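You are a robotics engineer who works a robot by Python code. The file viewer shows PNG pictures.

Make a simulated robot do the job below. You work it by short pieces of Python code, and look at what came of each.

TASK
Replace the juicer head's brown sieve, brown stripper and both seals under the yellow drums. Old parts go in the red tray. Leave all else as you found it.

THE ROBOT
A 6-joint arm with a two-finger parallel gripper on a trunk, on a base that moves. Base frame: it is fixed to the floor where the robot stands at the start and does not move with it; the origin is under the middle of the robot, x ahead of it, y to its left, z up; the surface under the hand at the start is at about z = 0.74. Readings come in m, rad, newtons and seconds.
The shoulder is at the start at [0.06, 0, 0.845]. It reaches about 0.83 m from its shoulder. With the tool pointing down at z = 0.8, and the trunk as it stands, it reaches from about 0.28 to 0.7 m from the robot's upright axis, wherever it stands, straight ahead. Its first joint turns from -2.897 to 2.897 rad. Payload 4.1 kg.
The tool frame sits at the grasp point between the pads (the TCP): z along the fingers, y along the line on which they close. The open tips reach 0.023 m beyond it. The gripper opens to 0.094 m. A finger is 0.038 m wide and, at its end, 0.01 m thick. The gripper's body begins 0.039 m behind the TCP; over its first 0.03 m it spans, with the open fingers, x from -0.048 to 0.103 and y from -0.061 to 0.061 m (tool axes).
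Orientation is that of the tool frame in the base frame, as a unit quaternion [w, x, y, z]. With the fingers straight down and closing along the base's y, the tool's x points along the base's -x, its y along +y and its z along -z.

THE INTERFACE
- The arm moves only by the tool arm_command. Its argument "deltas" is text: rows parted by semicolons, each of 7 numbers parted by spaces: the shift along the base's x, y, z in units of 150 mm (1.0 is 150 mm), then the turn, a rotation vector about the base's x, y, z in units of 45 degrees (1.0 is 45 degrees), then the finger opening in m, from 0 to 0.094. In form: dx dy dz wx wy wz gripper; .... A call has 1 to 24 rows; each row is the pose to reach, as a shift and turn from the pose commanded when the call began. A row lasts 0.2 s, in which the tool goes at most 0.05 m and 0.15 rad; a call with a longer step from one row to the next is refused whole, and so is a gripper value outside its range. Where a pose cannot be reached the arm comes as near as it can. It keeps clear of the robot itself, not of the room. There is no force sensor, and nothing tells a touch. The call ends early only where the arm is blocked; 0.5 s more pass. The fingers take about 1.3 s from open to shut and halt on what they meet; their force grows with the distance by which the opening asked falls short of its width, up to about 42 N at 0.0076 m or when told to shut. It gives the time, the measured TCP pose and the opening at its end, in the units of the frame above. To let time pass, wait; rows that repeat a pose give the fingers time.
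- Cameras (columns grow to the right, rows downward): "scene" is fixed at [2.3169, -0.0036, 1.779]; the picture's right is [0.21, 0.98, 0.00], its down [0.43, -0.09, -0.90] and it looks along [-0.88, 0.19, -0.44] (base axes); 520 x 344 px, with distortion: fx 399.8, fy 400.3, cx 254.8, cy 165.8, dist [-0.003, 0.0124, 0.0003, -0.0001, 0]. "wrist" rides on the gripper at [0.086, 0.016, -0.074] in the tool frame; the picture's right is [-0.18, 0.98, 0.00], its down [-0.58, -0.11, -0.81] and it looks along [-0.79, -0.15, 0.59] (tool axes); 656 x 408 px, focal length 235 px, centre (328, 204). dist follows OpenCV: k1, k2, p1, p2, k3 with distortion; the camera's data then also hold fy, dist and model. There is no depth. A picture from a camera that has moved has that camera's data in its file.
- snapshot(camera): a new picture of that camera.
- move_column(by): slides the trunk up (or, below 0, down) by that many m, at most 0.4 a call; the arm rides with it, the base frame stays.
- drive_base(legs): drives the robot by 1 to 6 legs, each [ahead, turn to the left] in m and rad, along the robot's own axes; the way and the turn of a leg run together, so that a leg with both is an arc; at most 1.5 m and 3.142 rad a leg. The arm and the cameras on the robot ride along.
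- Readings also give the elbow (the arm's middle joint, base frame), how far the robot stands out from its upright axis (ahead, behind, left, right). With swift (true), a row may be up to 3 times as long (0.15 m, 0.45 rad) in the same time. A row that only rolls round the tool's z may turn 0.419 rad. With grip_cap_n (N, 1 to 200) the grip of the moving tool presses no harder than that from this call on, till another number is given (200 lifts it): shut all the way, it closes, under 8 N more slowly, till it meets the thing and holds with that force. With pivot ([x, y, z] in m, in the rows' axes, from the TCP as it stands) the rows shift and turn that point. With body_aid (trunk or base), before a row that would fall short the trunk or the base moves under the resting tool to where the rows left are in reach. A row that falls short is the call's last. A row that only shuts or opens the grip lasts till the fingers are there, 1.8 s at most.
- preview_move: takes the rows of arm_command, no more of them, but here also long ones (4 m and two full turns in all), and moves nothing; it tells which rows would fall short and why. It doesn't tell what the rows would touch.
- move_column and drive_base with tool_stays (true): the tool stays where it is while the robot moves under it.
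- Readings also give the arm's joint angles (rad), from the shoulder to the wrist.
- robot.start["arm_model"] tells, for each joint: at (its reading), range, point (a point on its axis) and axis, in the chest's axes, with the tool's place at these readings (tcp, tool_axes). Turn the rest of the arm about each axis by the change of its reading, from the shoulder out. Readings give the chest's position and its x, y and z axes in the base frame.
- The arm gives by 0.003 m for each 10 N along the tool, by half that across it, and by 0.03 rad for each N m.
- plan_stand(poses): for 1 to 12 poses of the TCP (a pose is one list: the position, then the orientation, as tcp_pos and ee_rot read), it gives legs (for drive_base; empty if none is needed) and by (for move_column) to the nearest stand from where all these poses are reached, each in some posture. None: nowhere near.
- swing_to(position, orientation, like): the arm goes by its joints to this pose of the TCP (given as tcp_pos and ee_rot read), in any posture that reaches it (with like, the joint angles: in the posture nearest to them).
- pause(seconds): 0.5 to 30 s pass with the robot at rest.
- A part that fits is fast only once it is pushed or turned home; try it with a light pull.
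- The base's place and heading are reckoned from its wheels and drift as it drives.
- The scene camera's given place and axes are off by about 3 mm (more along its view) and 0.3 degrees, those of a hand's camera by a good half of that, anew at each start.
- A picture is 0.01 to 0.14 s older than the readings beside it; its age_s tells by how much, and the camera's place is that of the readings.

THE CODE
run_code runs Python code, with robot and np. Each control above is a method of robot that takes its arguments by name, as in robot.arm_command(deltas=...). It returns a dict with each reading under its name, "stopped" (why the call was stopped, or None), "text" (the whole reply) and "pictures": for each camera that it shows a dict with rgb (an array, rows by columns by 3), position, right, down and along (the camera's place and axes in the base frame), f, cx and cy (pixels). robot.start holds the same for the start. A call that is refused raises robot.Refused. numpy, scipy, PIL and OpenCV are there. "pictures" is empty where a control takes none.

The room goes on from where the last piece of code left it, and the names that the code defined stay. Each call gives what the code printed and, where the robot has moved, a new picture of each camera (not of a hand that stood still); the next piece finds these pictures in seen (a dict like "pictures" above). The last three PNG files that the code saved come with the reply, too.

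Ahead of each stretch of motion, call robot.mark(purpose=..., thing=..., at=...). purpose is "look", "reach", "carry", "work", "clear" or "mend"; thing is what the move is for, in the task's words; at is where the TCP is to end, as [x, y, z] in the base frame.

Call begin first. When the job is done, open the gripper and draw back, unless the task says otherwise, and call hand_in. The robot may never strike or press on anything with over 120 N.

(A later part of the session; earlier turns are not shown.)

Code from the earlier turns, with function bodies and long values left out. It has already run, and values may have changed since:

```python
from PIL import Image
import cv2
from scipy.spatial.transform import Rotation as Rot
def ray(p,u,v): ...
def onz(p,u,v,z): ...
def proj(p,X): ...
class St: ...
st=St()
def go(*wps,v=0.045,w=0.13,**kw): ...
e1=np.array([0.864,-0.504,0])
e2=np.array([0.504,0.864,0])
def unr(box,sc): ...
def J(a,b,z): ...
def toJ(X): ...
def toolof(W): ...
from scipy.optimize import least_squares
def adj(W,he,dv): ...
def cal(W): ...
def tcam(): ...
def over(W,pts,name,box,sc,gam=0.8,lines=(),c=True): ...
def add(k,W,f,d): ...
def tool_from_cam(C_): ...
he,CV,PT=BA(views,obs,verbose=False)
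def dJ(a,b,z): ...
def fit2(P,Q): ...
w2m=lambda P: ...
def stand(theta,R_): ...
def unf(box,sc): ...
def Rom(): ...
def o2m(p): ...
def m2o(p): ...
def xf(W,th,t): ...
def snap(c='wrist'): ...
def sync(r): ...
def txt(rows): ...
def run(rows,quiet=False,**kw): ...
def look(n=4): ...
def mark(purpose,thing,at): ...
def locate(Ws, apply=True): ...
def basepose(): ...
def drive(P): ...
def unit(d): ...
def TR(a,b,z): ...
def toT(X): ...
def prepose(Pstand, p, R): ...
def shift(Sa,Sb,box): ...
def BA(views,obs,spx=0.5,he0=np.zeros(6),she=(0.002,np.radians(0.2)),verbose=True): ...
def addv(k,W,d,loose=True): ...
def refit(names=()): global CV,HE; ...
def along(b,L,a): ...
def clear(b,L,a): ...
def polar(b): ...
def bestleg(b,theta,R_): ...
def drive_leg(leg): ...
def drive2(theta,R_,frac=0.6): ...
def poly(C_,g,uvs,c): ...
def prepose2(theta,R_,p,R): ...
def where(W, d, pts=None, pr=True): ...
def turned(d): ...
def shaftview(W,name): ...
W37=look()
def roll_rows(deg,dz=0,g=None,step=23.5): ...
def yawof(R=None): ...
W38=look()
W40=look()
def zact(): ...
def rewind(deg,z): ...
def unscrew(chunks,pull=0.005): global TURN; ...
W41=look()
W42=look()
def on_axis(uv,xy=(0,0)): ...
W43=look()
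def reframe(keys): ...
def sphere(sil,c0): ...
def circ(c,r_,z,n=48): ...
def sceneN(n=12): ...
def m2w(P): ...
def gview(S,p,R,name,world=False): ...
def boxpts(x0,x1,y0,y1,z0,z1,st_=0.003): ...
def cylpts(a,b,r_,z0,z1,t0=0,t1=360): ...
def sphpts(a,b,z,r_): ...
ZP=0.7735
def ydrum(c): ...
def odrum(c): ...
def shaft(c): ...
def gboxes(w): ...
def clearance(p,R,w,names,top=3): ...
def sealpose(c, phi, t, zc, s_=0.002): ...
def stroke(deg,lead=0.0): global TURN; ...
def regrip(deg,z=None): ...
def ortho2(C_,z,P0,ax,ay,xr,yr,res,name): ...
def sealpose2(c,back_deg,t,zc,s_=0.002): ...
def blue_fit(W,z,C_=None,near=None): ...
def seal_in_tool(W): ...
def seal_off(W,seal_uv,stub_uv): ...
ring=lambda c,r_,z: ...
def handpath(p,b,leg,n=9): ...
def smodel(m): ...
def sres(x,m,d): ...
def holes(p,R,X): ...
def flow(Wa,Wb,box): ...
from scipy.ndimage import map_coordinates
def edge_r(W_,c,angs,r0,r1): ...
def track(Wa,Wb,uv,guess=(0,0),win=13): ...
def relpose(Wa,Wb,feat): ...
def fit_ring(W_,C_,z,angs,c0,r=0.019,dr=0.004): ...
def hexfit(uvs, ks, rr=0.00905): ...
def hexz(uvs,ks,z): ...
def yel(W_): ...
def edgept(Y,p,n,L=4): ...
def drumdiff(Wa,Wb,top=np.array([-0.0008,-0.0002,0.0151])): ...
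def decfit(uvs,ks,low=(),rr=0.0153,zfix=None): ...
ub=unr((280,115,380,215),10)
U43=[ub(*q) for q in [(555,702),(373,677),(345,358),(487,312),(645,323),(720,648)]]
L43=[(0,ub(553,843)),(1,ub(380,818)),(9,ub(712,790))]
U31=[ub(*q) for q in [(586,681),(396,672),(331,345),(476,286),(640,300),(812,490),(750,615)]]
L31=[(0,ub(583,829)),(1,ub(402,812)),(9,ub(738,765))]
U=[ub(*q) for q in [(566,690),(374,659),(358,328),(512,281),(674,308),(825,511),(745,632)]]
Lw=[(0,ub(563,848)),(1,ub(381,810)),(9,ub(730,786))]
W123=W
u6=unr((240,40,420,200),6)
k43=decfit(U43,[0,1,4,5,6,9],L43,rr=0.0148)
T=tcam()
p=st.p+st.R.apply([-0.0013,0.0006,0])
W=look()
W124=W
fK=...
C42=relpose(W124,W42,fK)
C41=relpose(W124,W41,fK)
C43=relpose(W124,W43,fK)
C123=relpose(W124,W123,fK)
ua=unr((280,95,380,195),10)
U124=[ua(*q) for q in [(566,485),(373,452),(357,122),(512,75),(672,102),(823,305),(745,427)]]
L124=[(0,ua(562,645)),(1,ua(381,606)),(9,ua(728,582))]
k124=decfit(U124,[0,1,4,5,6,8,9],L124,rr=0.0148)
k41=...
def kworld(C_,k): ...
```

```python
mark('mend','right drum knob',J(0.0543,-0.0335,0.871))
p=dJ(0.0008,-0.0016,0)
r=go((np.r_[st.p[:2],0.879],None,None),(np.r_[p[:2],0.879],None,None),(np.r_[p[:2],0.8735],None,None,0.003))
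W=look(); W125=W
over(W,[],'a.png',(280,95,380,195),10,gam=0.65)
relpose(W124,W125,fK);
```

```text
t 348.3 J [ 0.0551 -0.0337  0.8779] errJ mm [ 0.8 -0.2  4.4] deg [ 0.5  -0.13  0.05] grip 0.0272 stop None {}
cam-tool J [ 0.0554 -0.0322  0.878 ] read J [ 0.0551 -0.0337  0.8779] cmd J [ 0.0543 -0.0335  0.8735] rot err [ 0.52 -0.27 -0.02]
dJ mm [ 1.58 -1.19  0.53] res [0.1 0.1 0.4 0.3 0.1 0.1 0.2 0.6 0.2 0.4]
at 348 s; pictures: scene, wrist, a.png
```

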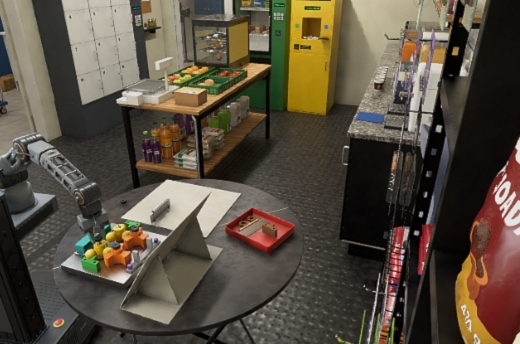

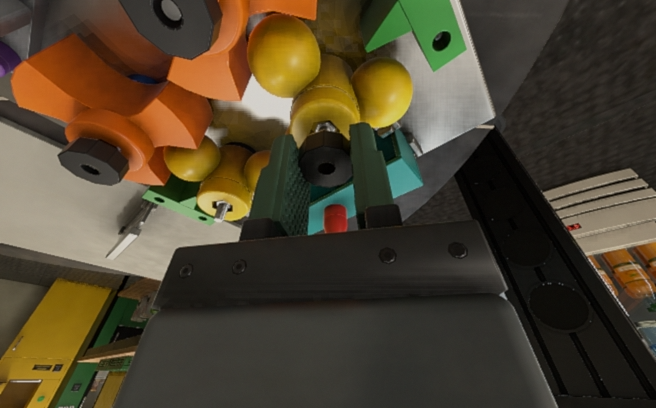

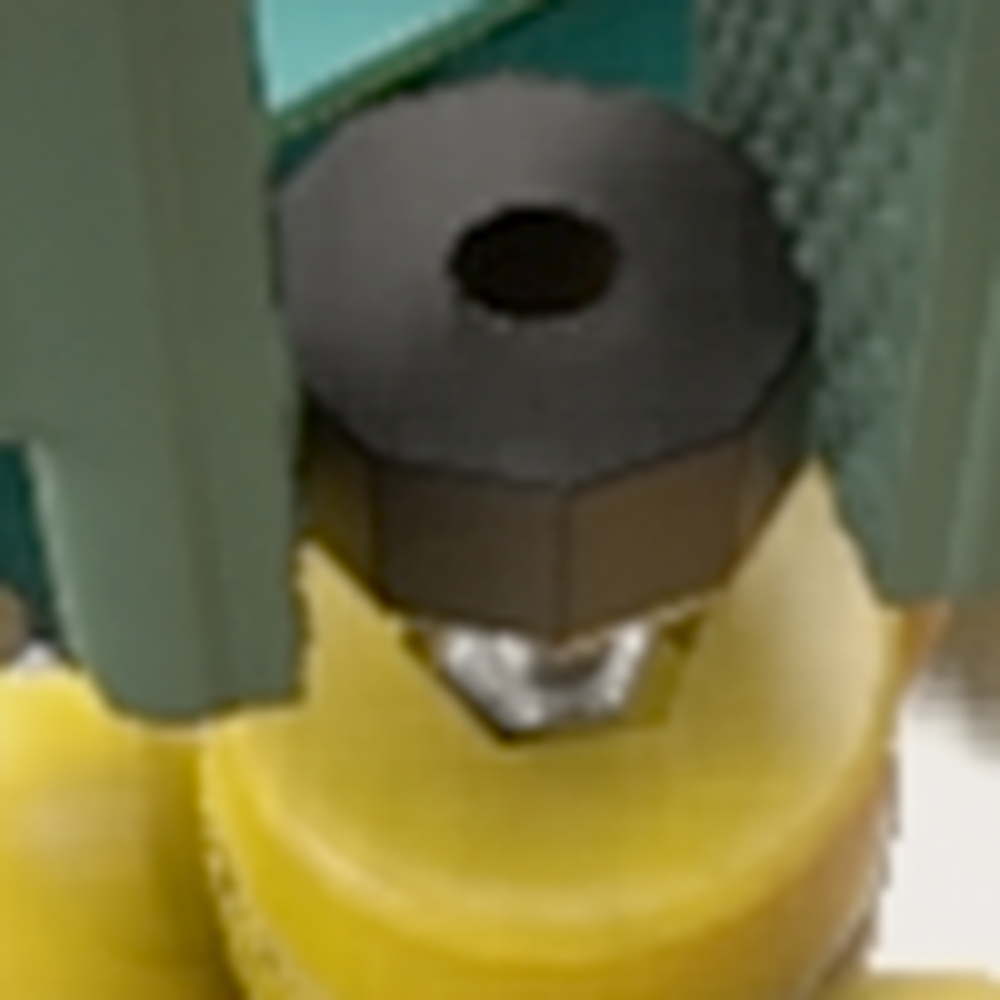

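```python
def rimfit(W_,z,angs=range(-70,71,10),dzr=0.013,r0=0.0207):
    # the seam under the collar and the side edges: use the bright seam line of the drum
    im=W_['rgb'].astype(float); Y=im[...,2]+0.5*im[...,1]; T=tcam(); P=[]
    for a in angs:
        rr=np.arange(r0-0.005,r0+0.005,0.00005); u=np.array([np.cos(np.radians(a)),np.sin(np.radians(a)),0])
        v=0
        for da in(-2,0,2):
            u_=np.array([np.cos(np.radians(a+da)),np.sin(np.radians(a+da)),0]); uv=proj(T,np.array([0,0,z+dzr])+rr[:,None]*u_); v=v+map_coordinates(Y,[uv[:,1],uv[:,0]],order=1)
        h=np.convolve(v,np.ones(9)/9,'same')-np.convolve(v,np.ones(41)/41,'same'); k=np.argmax(h[25:-25])+25; P.append(rr[k]*u[:2])
    P=np.array(P); so=least_squares(lambda x:np.linalg.norm(P-x,axis=1)-r0,[0,0],loss='cauchy',f_scale=0.0002); return so.x,np.round(so.fun*1000,1)
ims=[]
for n,w_,k in [('41',W41,k41),('42',W42,k43),('124',W124,k124),('125',W125,k124)]:
    zt=(toolof(w_)[0][2]+w_['tcp'][2])/2; z=zt-0.8357
    print(n,round(zt,4),'knob',k[:3].round(4),rimfit(w_,z))
    ims.append(np.array(Image.fromarray((255*(w_['rgb']/255.)**0.7).astype(np.uint8)).crop((285,70,370,190)).resize((425,600),Image.LANCZOS).rotate(180)))
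Image.fromarray(np.concatenate(ims,1)).resize((1870,660)).save('a.png')
for n,w_,uv in [('41',W41,(478,651)),('42',W42,(480,744)),('124',W124,(476,744)),('125',W125,(507,745))]:
    zt=(toolof(w_)[0][2]+w_['tcp'][2])/2; c=onz(T,*ua(*uv),zt-0.8357)-0.0091*np.array([np.cos(np.radians(31.5)),np.sin(np.radians(31.5)),0]); print(n,'drum centre from hex corner',c)
```

```text
41 0.8715 knob [0.0005 0.     0.0143] (array([ 0.0021, -0.001 ]), array([-0.1, -0. ,  0.3,  1.2,  0.7,  1.1, -1.4, -1.4, -1. , -1.1, -0.7,  0.8,  0. , -0. ,  1.8]))
42 0.8799 knob [-0.0007  0.0002  0.0167] (array([ 0.0006, -0.0005]), array([ 1. ,  0.9,  1.7, -0.1, -0.1,  2.5,  0.1,  0.1, -0.1,  1.3, -0.1,  1.2,  3.6,  0. ,  1.3]))
124 0.8776 knob [ 0.0027 -0.      0.0113] (array([ 0.0026, -0.0007]), array([ 0. ,  0.2,  0.5,  1.4, -1.1, -1. , -0.5, -0.3, -0.3,  0.2, -0. ,  0.1,  0.4,  2.6, -3.8]))
125 0.8779 knob [ 0.0027 -0.      0.0113] (array([ 0.0023, -0.0015]), array([ 1.2,  1.2,  1.1, -0.3, -0.2,  0.8,  0. ,  0.1,  0. , -0.2, -0.1,  0.1,  0.1,  0.1, -0.2]))
41 drum centre from hex corner [-0.     -0.0006  0.0358]
42 drum centre from hex corner [ 0.0001 -0.0006  0.0442]
124 drum centre from hex corner [ 0.0016 -0.0002  0.0419]
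125 drum centre from hex corner [ 0.0018 -0.0019  0.0422]
at 348 s; pictures: a.png
```

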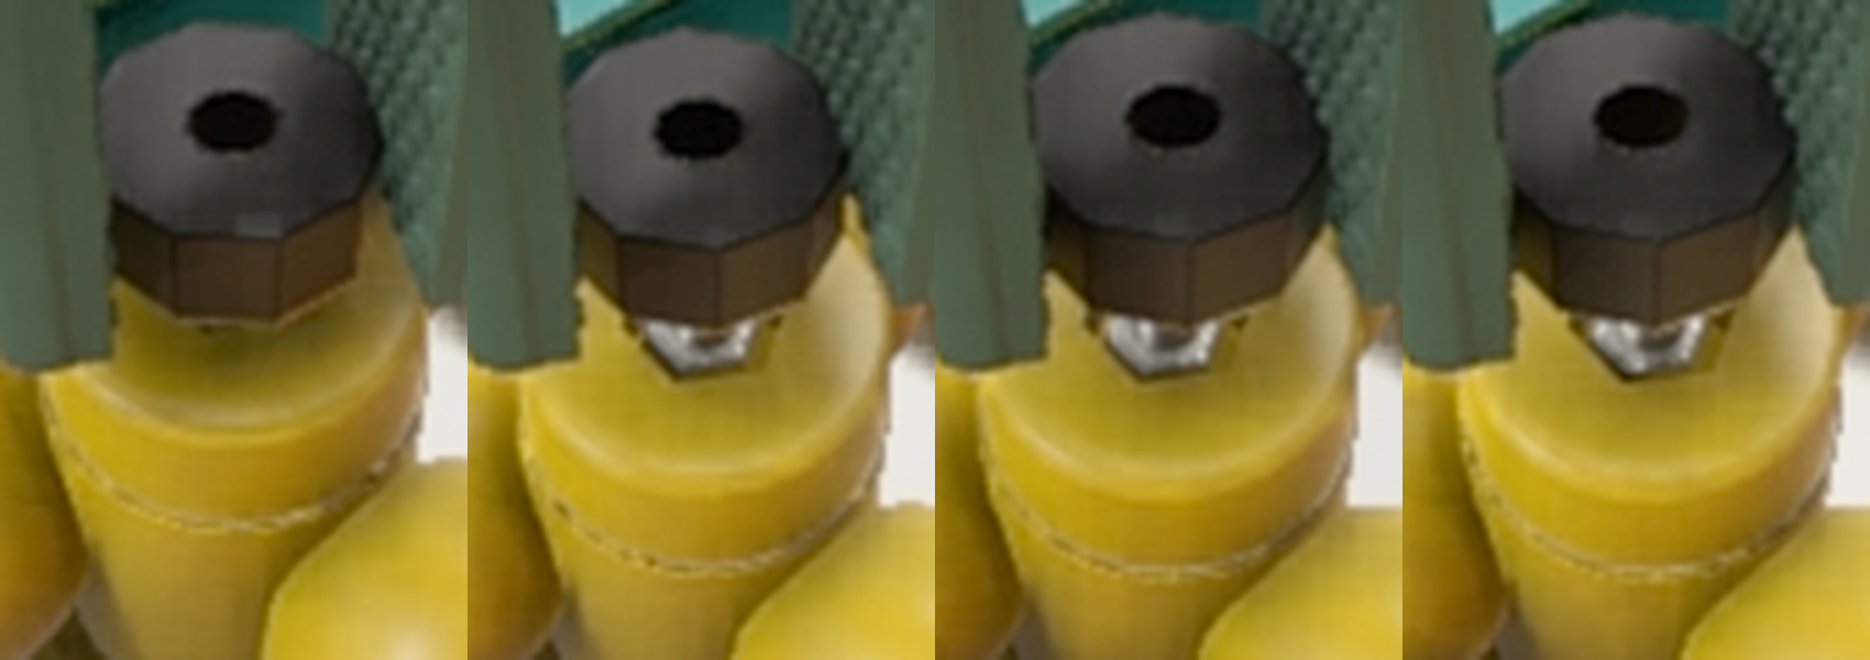

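```python
p=st.p+st.R.apply([-0.0011,-0.0009,0]); print(toJ(p))
r=go((np.r_[st.p[:2],0.8805],None,None),(np.r_[p[:2],0.8815],None,None),(np.r_[p[:2],0.8792],None,None))
W=look(); W126=W
over(W,[],'a.png',(280,95,380,195),10,gam=0.65)
relpose(W124,W126,fK);
uv,_=track(W124,W126,[ua(476,744),ua(640,700)]); print(uv-np.array([ua(476,744),ua(640,700)]))
```

```text
[ 0.053  -0.034   0.8735]
t 349.3 J [ 0.0524 -0.0336  0.8786] errJ mm [-0.6  0.5 -0.6] deg [ 0.11  0.02 -0.06] grip 0.0272 stop None {}
cam-tool J [ 0.0535 -0.0342  0.8791] read J [ 0.0524 -0.0336  0.8786] cmd J [ 0.053  -0.034   0.8792] rot err [ 0.21 -0.09  0.04]
dJ mm [-0.22 -1.56  1.62] res [0.2 0.2 0.1 0.4 0.5 0.1 0.7 0.4 0.2 0.3]
[[-1.6973 -3.5961]
 [-1.4527 -2.9616]]
at 349 s; pictures: scene, wrist, a.png
```

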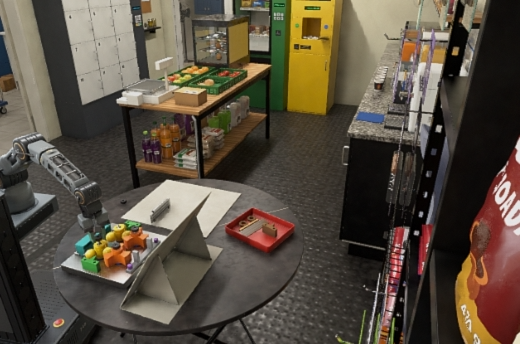

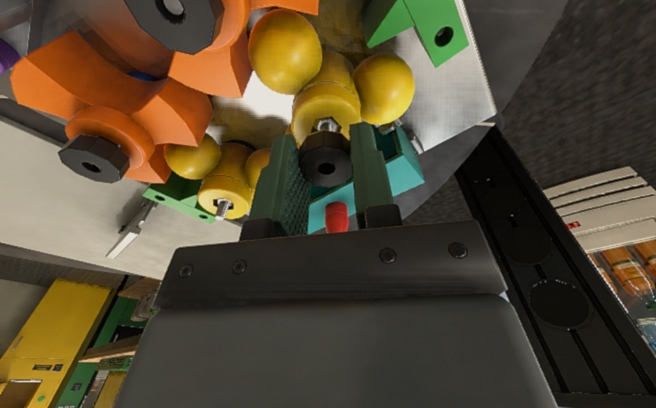

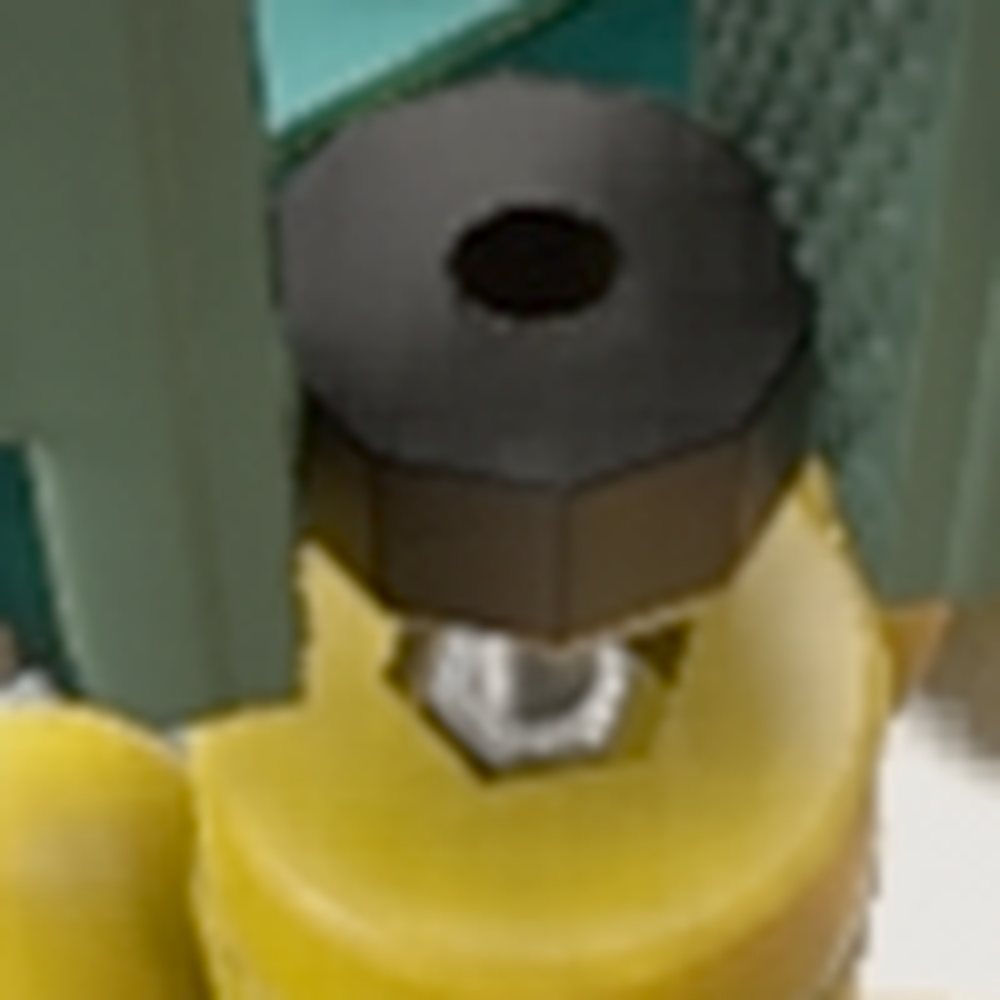

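```python
mark('carry','right drum knob',np.r_[st.p[:2],0.870])
r=go((np.r_[st.p[:2],0.8735],None,None,0.003))
W=look(); W127=W
over(W,[],'a.png',(280,95,380,195),10,gam=0.65)
relpose(W124,W127,fK);
```

```text
t 350.0 J [ 0.0533 -0.035   0.8721] errJ mm [ 0.3 -1.  -1.4] deg [ 0.25 -0.06 -0.06] grip 0.0272 stop None {}
cam-tool J [ 0.053  -0.0343  0.8735] read J [ 0.0533 -0.035   0.8721] cmd J [ 0.053  -0.034   0.8735] rot err [ 0.36 -0.08  0.1 ]
dJ mm [ 0.01 -1.86 -4.38] res [0.4 0.2 0.3 0.7 0.4 0.5 0.8 0.7 0.4 0.1]
at 350 s; pictures: scene, wrist, a.png
```

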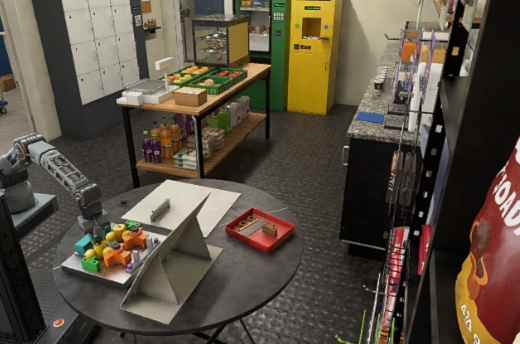

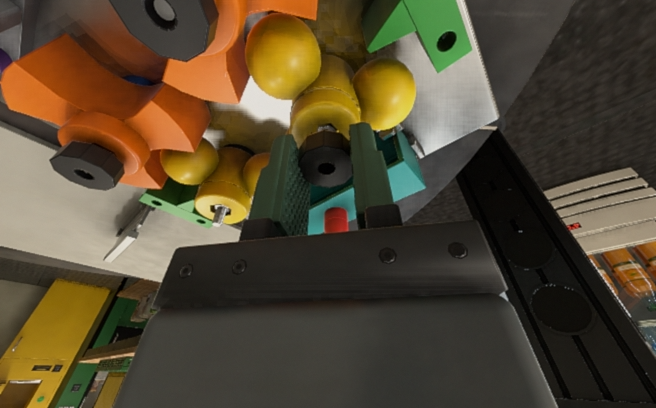

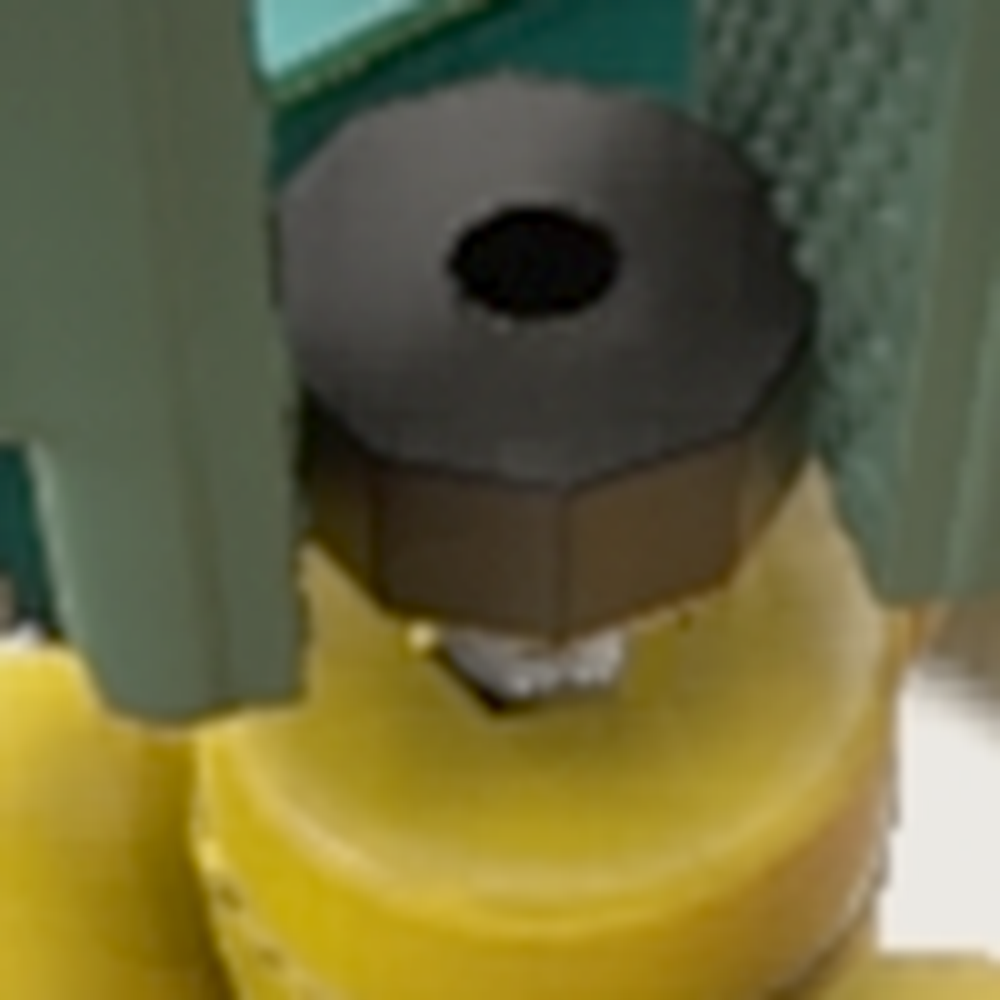

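```python
r=go((np.r_[st.p[:2],0.8665],None,None,0.004))
W=look(); W128=W
over(W,[],'a.png',(280,95,380,195),10,gam=0.65)
relpose(W124,W128,fK);
```

```text
t 350.8 J [ 0.0527 -0.0343  0.8678] errJ mm [-0.2 -0.3  1.3] deg [ 0.5  -0.13  0.05] grip 0.0272 stop None {}
cam-tool J [ 0.0532 -0.0332  0.8682] read J [ 0.0527 -0.0343  0.8678] cmd J [ 0.053  -0.034   0.8665] rot err [ 0.31 -0.09  0.  ]
dJ mm [-0.61 -1.07 -8.98] res [0.4 0.6 0.6 0.  0.9 1.6 1.2 1.9 9.3 0.2]
at 351 s; pictures: scene, wrist, a.png
```

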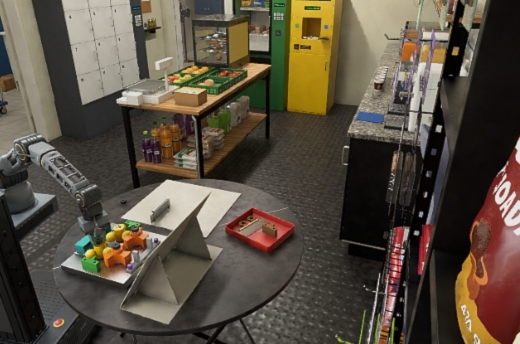

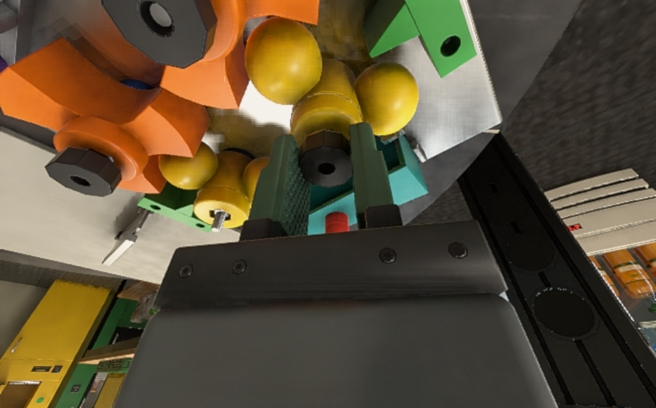

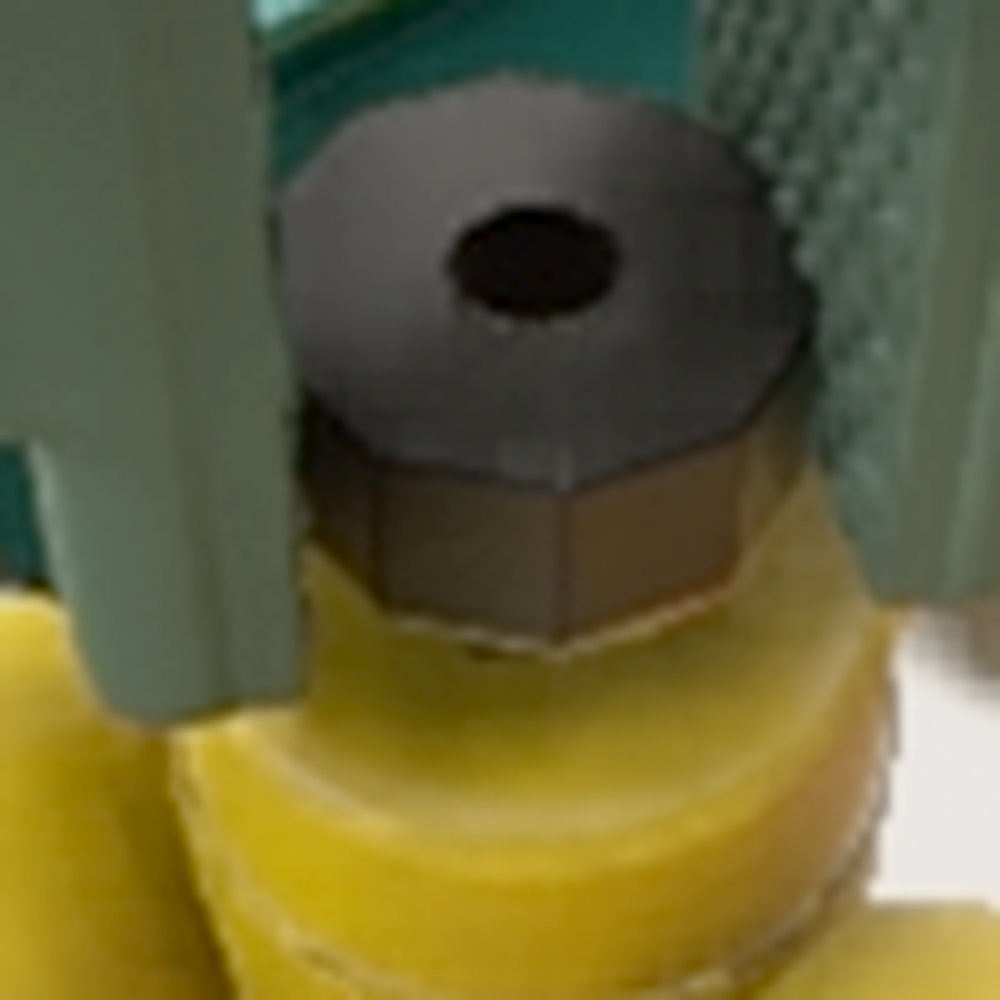

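```python
def ecc_rows(deg,e,dz,step):
    ax=st.p+st.R.apply([e[0],e[1],0]); n=int(np.ceil(abs(deg)/step)); out=[]
    for i in range(1,n+1):
        R=Rot.from_euler('z',deg*i/n,degrees=True)*st.R; out.append((ax-R.apply([e[0],e[1],0])+[0,0,dz*i/n],R,st.g))
    return out
mark('work','right drum knob',J(0.0536,-0.0312,0.866))
AXR=st.p+st.R.apply([0.0027,0,0]); print(toJ(AXR))
TURN=0
try:
    r=run(ecc_rows(-324,(0.0027,0),-0.0014,23.2))
except robot.Refused as ex:
    print('refused',ex); r=None
if r:
    TURN=-324; W=look(); W129=W; over(W,[],'a.png',(280,95,380,195),10,gam=0.65); print({k:v for k,v in st.r.items() if 'joint' in k})
```

```text
[ 0.0543 -0.0317  0.8665]
t 354.1 J [ 0.0554 -0.0339  0.8666] errJ mm [0.8 0.5 1.5] deg [0.   0.   0.39] grip 0.0272 stop None {}
cam-tool J [ 0.0531 -0.0334  0.8674] read J [ 0.0554 -0.0339  0.8666] cmd J [ 0.0546 -0.0344  0.8651] rot err [0.05 0.06 0.35]
{'joint angles': [1.957, 0.841, 0.0, 1.171, 0.0, 1.129, 2.803], "joints allow a turn about the tool's z of": [0.175, -5.76]}
at 354 s; pictures: scene, wrist, a.png
```

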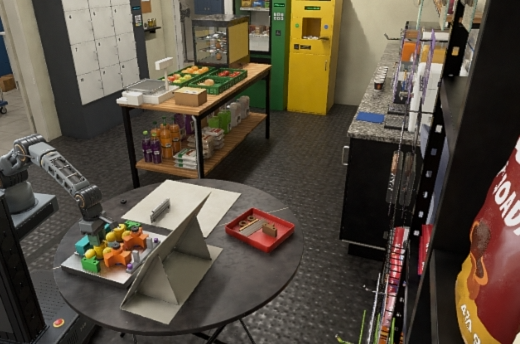

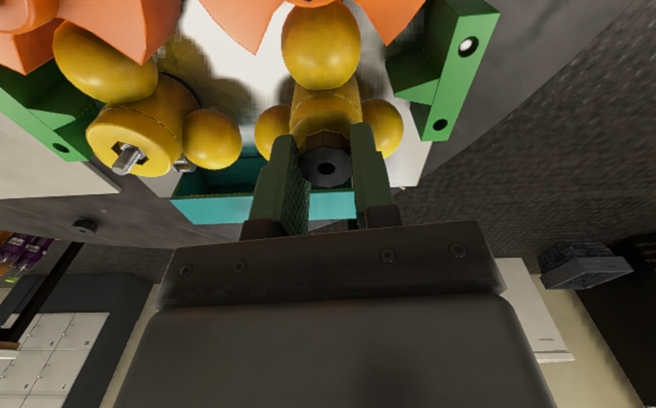

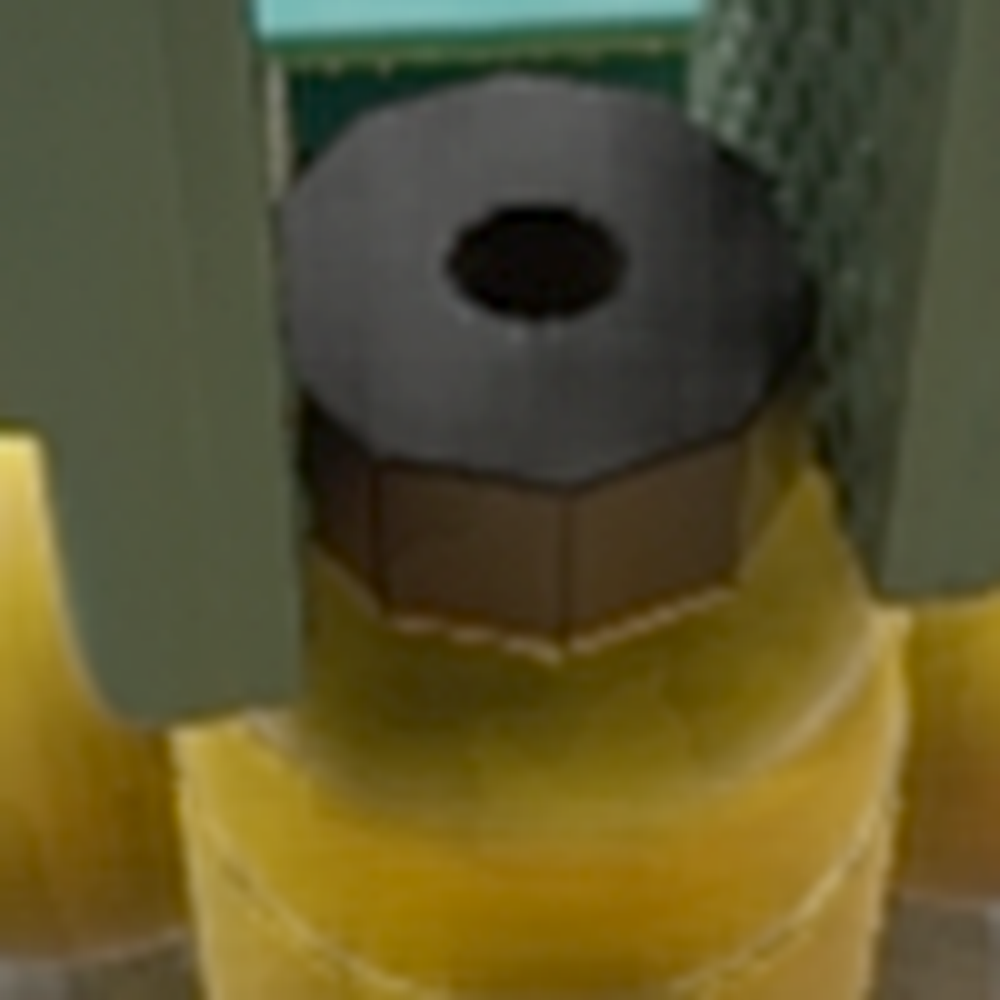

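```python
def rewind2(deg,ax,z,g=0.04):
    go((np.r_[st.p[:2],zact()-0.0003],None,None),(None,None,g),quiet=True)
    n=int(np.ceil(abs(deg)/23.2)); p0=st.p.copy(); p1=np.r_[ax[:2],z]
    run([(p0+(p1-p0)*min(1,i/6),Rot.from_euler('z',deg*i/n,degrees=True)*st.R,g) for i in range(1,n+1)],quiet=True)
    return go((None,None,0.0))
AXR=J(0.0541,-0.0314,0)
rewind2(318.2,AXR,0.8675)
W=look(); W130=W; over(W,[],'a.png',(280,95,380,195),8,gam=0.65)
r=stroke(-324,lead=-0.0008)
W=look(); W131=W; over(W,[],'b.png',(280,95,380,195),8,gam=0.65); print(TURN)
```

```text
t 359.1 J [ 0.0547 -0.0307  0.8653] errJ mm [ 0.5  0.7 -2.2] deg [-0.02  0.11  0.26] grip 0.0268 stop None {}
cam-tool J [ 0.0546 -0.0299  0.8673] read J [ 0.0547 -0.0307  0.8653] cmd J [ 0.0541 -0.0314  0.8675] rot err [0.03 0.   0.38]
t 362.7 J [ 0.0543 -0.0315  0.8656] errJ mm [ 0.1 -0.   0.2] deg [-0.05 -0.15 -0.33] grip 0.0268 stop None {}
cam-tool J [ 0.0556 -0.0305  0.8652] read J [ 0.0543 -0.0315  0.8656] cmd J [ 0.0541 -0.0314  0.8654] rot err [ 0.03 -0.15 -0.16]
-648
at 363 s; pictures: scene, wrist, a.png, b.png
```

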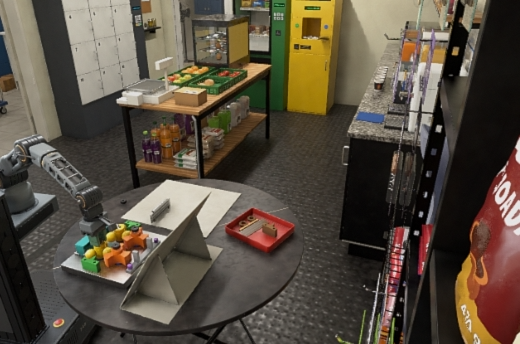

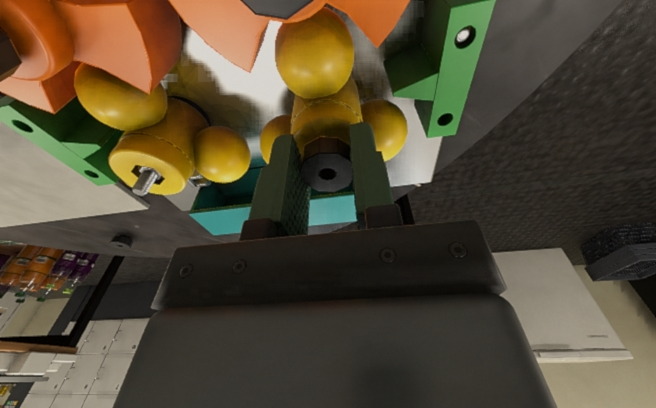

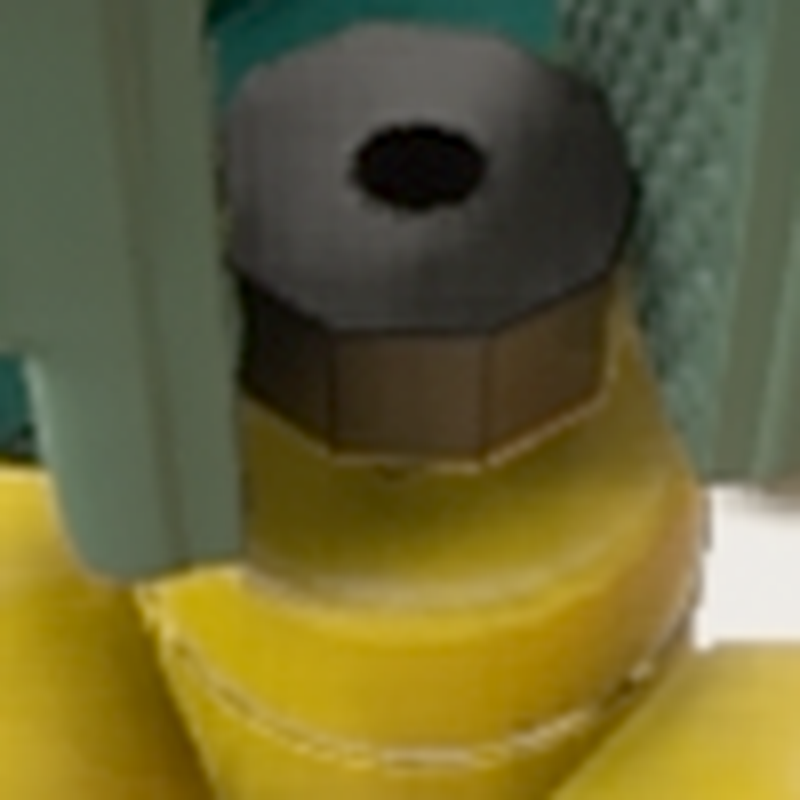

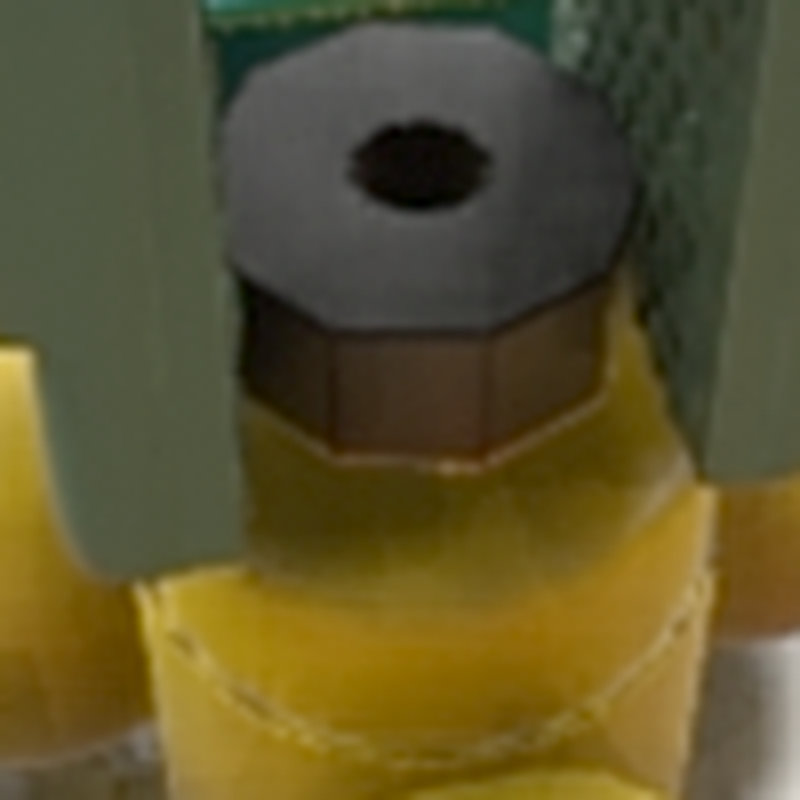

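```python
def bore(W_):
    g=W_['rgb'].astype(float).mean(2)[155:185,312:342]; g=cv2.resize(g,None,fx=6,fy=6,interpolation=cv2.INTER_CUBIC)
    return g
ims=[]
for n in [31,37,40,41,128,129,130,131]:
    w_=globals()['W%d'%n]
    a=np.array(Image.fromarray((255*(w_['rgb']/255.)**0.6).astype(np.uint8)).crop((290,80,365,200)).resize((450,720),Image.LANCZOS).rotate(180)); cv2.putText(a,str(n),(4,24),0,0.8,(255,0,0),2); ims.append(a)
Image.fromarray(np.concatenate(ims[:4],1)).save('a.png'); Image.fromarray(np.concatenate(ims[4:],1)).save('b.png')
```

```text
at 363 s; pictures: a.png, b.png
```

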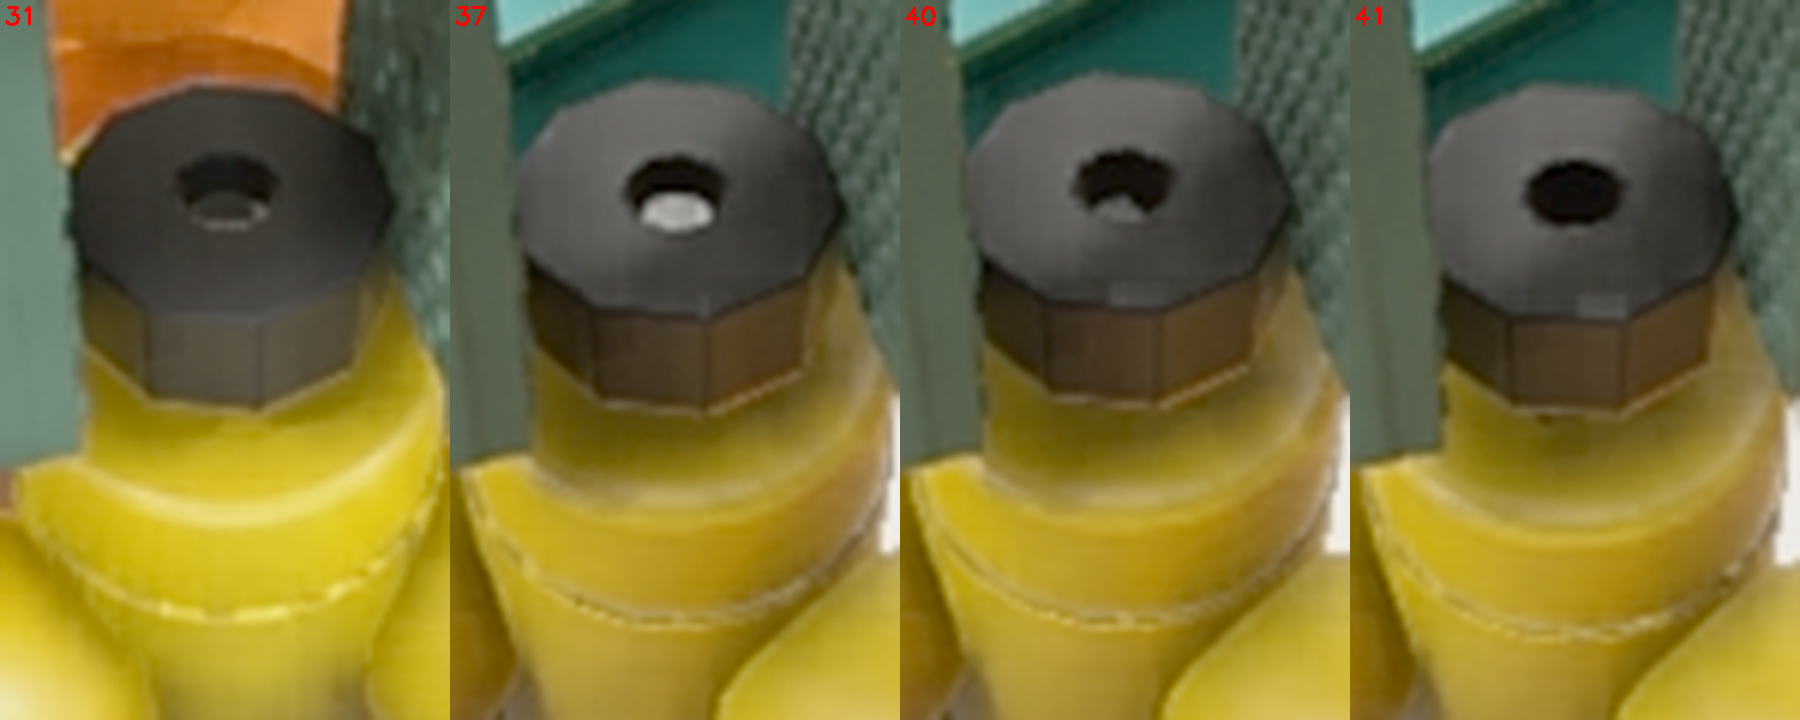

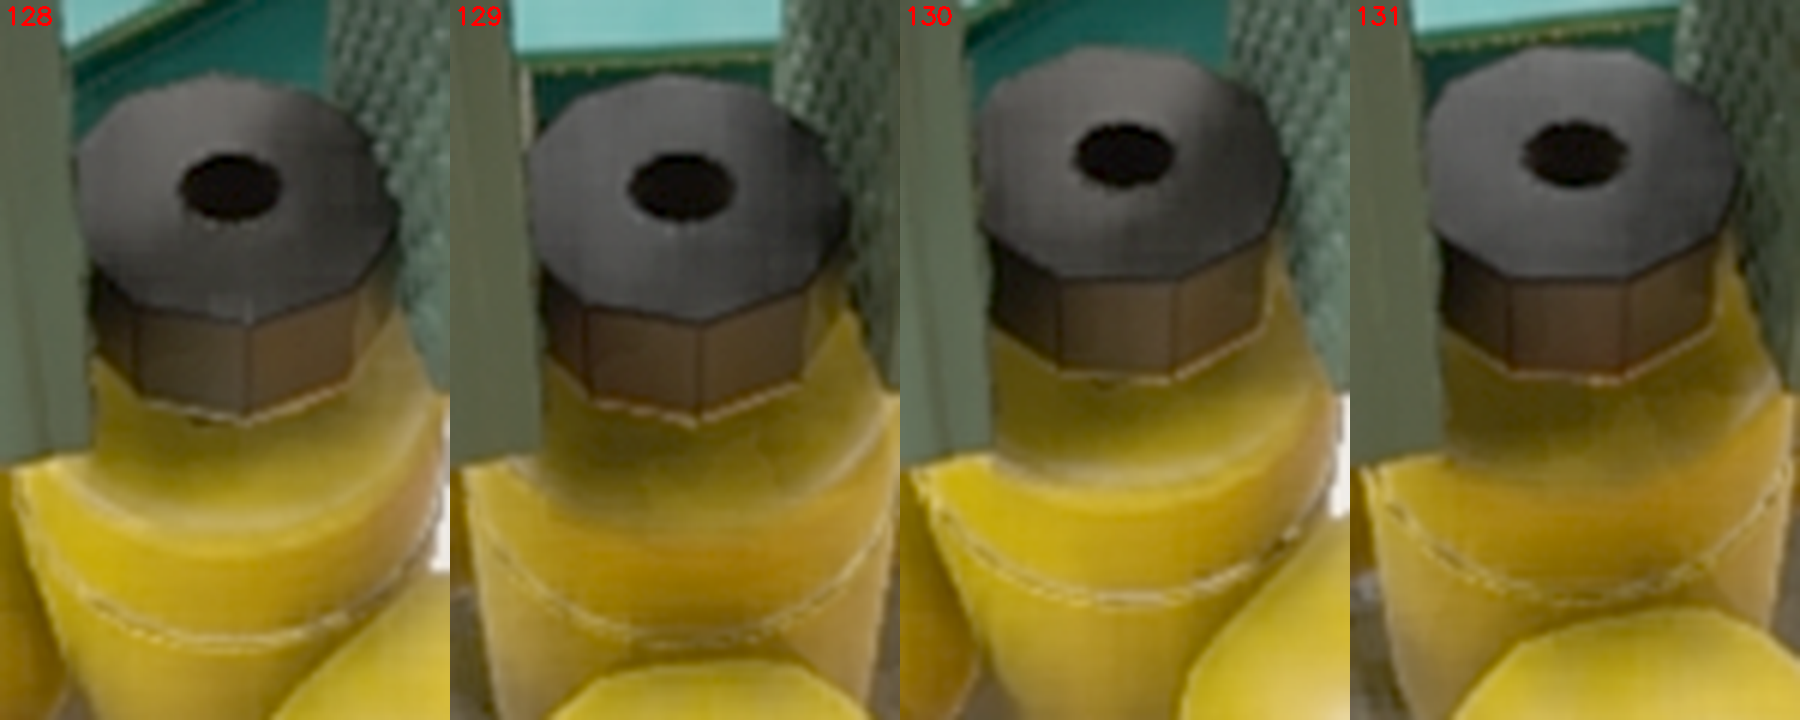

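```python
u6=unr((290,80,365,200),6)
def knobh(n,off,b,seam,zt=None):
    w_=globals()['W%d'%n]; zt=(toolof(w_)[0][2]+w_['tcp'][2])/2
    T=tcam(); ob,db=ray(T,*u6(b[0]-off,b[1])); os_,ds=ray(T,*u6(seam[0]-off,seam[1])); out=[]
    for dz in(-0.0007,0,0.0007):
        zs=zt-0.8222+dz; Ps=os_+ds*(zs-os_[2])/ds[2]; x=Ps[0]-0.0207*np.cos(np.radians(6)); Pk=ob+db*(x-ob[0])/db[0]
        out.append((round(x*1000,1),round((zs-Pk[2])*1000,2)))
    print(n,round(zt,4),out)
for a in [(31,0,(228,192),(228,615)),(37,450,(677,194),(678,622)),(40,900,(1125,186),(1127,622)),(41,1350,(1575,193),(1577,633)),(128,0,(231,187),(232,641)),(129,450,(682,187),(683,640)),(130,900,(1125,155),(1127,598)),(131,1350,(1577,155),(1578,600))]: knobh(*a)
```

```text
31 0.867 [(np.float64(1.5), np.float64(31.06)), (np.float64(1.1), np.float64(31.37)), (np.float64(0.8), np.float64(31.67))]
37 0.8676 [(np.float64(1.8), np.float64(31.74)), (np.float64(1.4), np.float64(32.05)), (np.float64(1.1), np.float64(32.36))]
40 0.8689 [(np.float64(1.1), np.float64(33.29)), (np.float64(0.7), np.float64(33.61)), (np.float64(0.3), np.float64(33.92))]
41 0.8715 [(np.float64(0.7), np.float64(34.6)), (np.float64(0.4), np.float64(34.92)), (np.float64(-0.0), np.float64(35.23))]
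128 0.868 [(np.float64(3.4), np.float64(34.47)), (np.float64(3.0), np.float64(34.79)), (np.float64(2.6), np.float64(35.11))]
129 0.867 [(np.float64(3.8), np.float64(33.91)), (np.float64(3.5), np.float64(34.24)), (np.float64(3.1), np.float64(34.56))]
130 0.8663 [(np.float64(0.4), np.float64(33.66)), (np.float64(-0.0), np.float64(33.98)), (np.float64(-0.4), np.float64(34.3))]
131 0.8654 [(np.float64(1.1), np.float64(33.42)), (np.float64(0.7), np.float64(33.74)), (np.float64(0.3), np.float64(34.06))]
at 363 s; pictures: none, as the robot has not moved
```

```python
z0=zact(); r=go((np.r_[st.p[:2],z0+0.004],None,None,0.004))
W=look(); W132=W
print('flow of far drum',flow(W131,W132,(110,120,200,210)),'per mm',(proj(cal(W131),[PT['stubL']-[0,0,0.001]])-proj(cal(W131),[PT['stubL']])).round(2))
ims=[np.array(Image.fromarray((255*(w_['rgb']/255.)**0.6).astype(np.uint8)).crop((290,80,365,200)).resize((450,720),Image.LANCZOS).rotate(180)) for w_ in (W131,W132,W38)]
Image.fromarray(np.concatenate(ims,1)).save('a.png')
```

```text
t 363.2 J [ 0.0543 -0.0315  0.8657] errJ mm [ 0.1 -0.  -3.7] deg [-0.05 -0.15 -0.33] grip 0.0268 stop None {}
cam-tool J [ 0.0556 -0.0305  0.8652] read J [ 0.0543 -0.0315  0.8657] cmd J [ 0.0541 -0.0314  0.8694] rot err [ 0.   -0.17 -0.22]
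flow of far drum [0.61 0.63] per mm [[ 0.78 -1.27]]
at 363 s; pictures: scene, wrist, a.png
```

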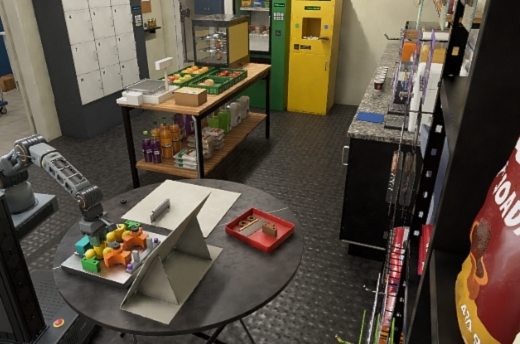

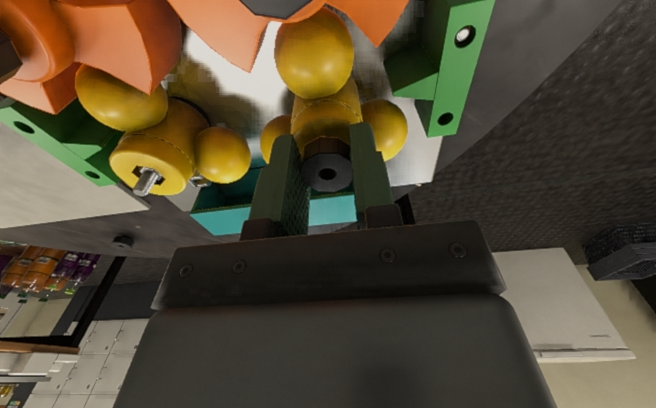

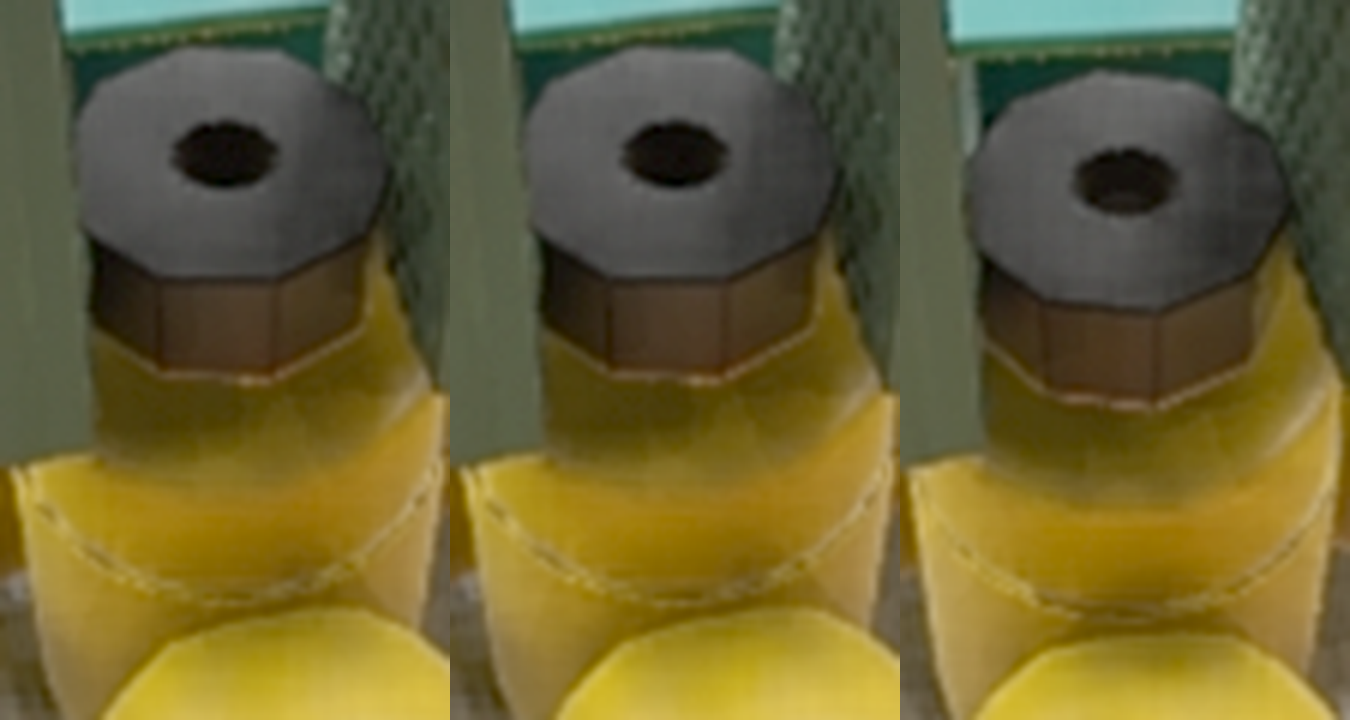

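```python
rewind2(327,AXR,0.8690)
W=look(); W133=W
def bores(Ws,name='a.png'):
    ims=[np.array(Image.fromarray((255*(w_['rgb']/255.)**0.6).astype(np.uint8)).crop((290,80,365,200)).resize((450,720),Image.LANCZOS).rotate(180)) for w_ in Ws]
    Image.fromarray(np.concatenate(ims,1)).save(name)
bores([W133,W37,W40,W41]); print(yawof())
```

```text
t 368.5 J [ 0.0545 -0.031   0.8684] errJ mm [ 0.4  0.4 -0.6] deg [-0.16  0.2   0.31] grip 0.0281 stop None {}
cam-tool J [ 0.0546 -0.0304  0.8694] read J [ 0.0545 -0.031   0.8684] cmd J [ 0.0541 -0.0314  0.869 ] rot err [-0.22  0.12  0.29]
-153.5
at 369 s; pictures: scene, wrist, a.png
```

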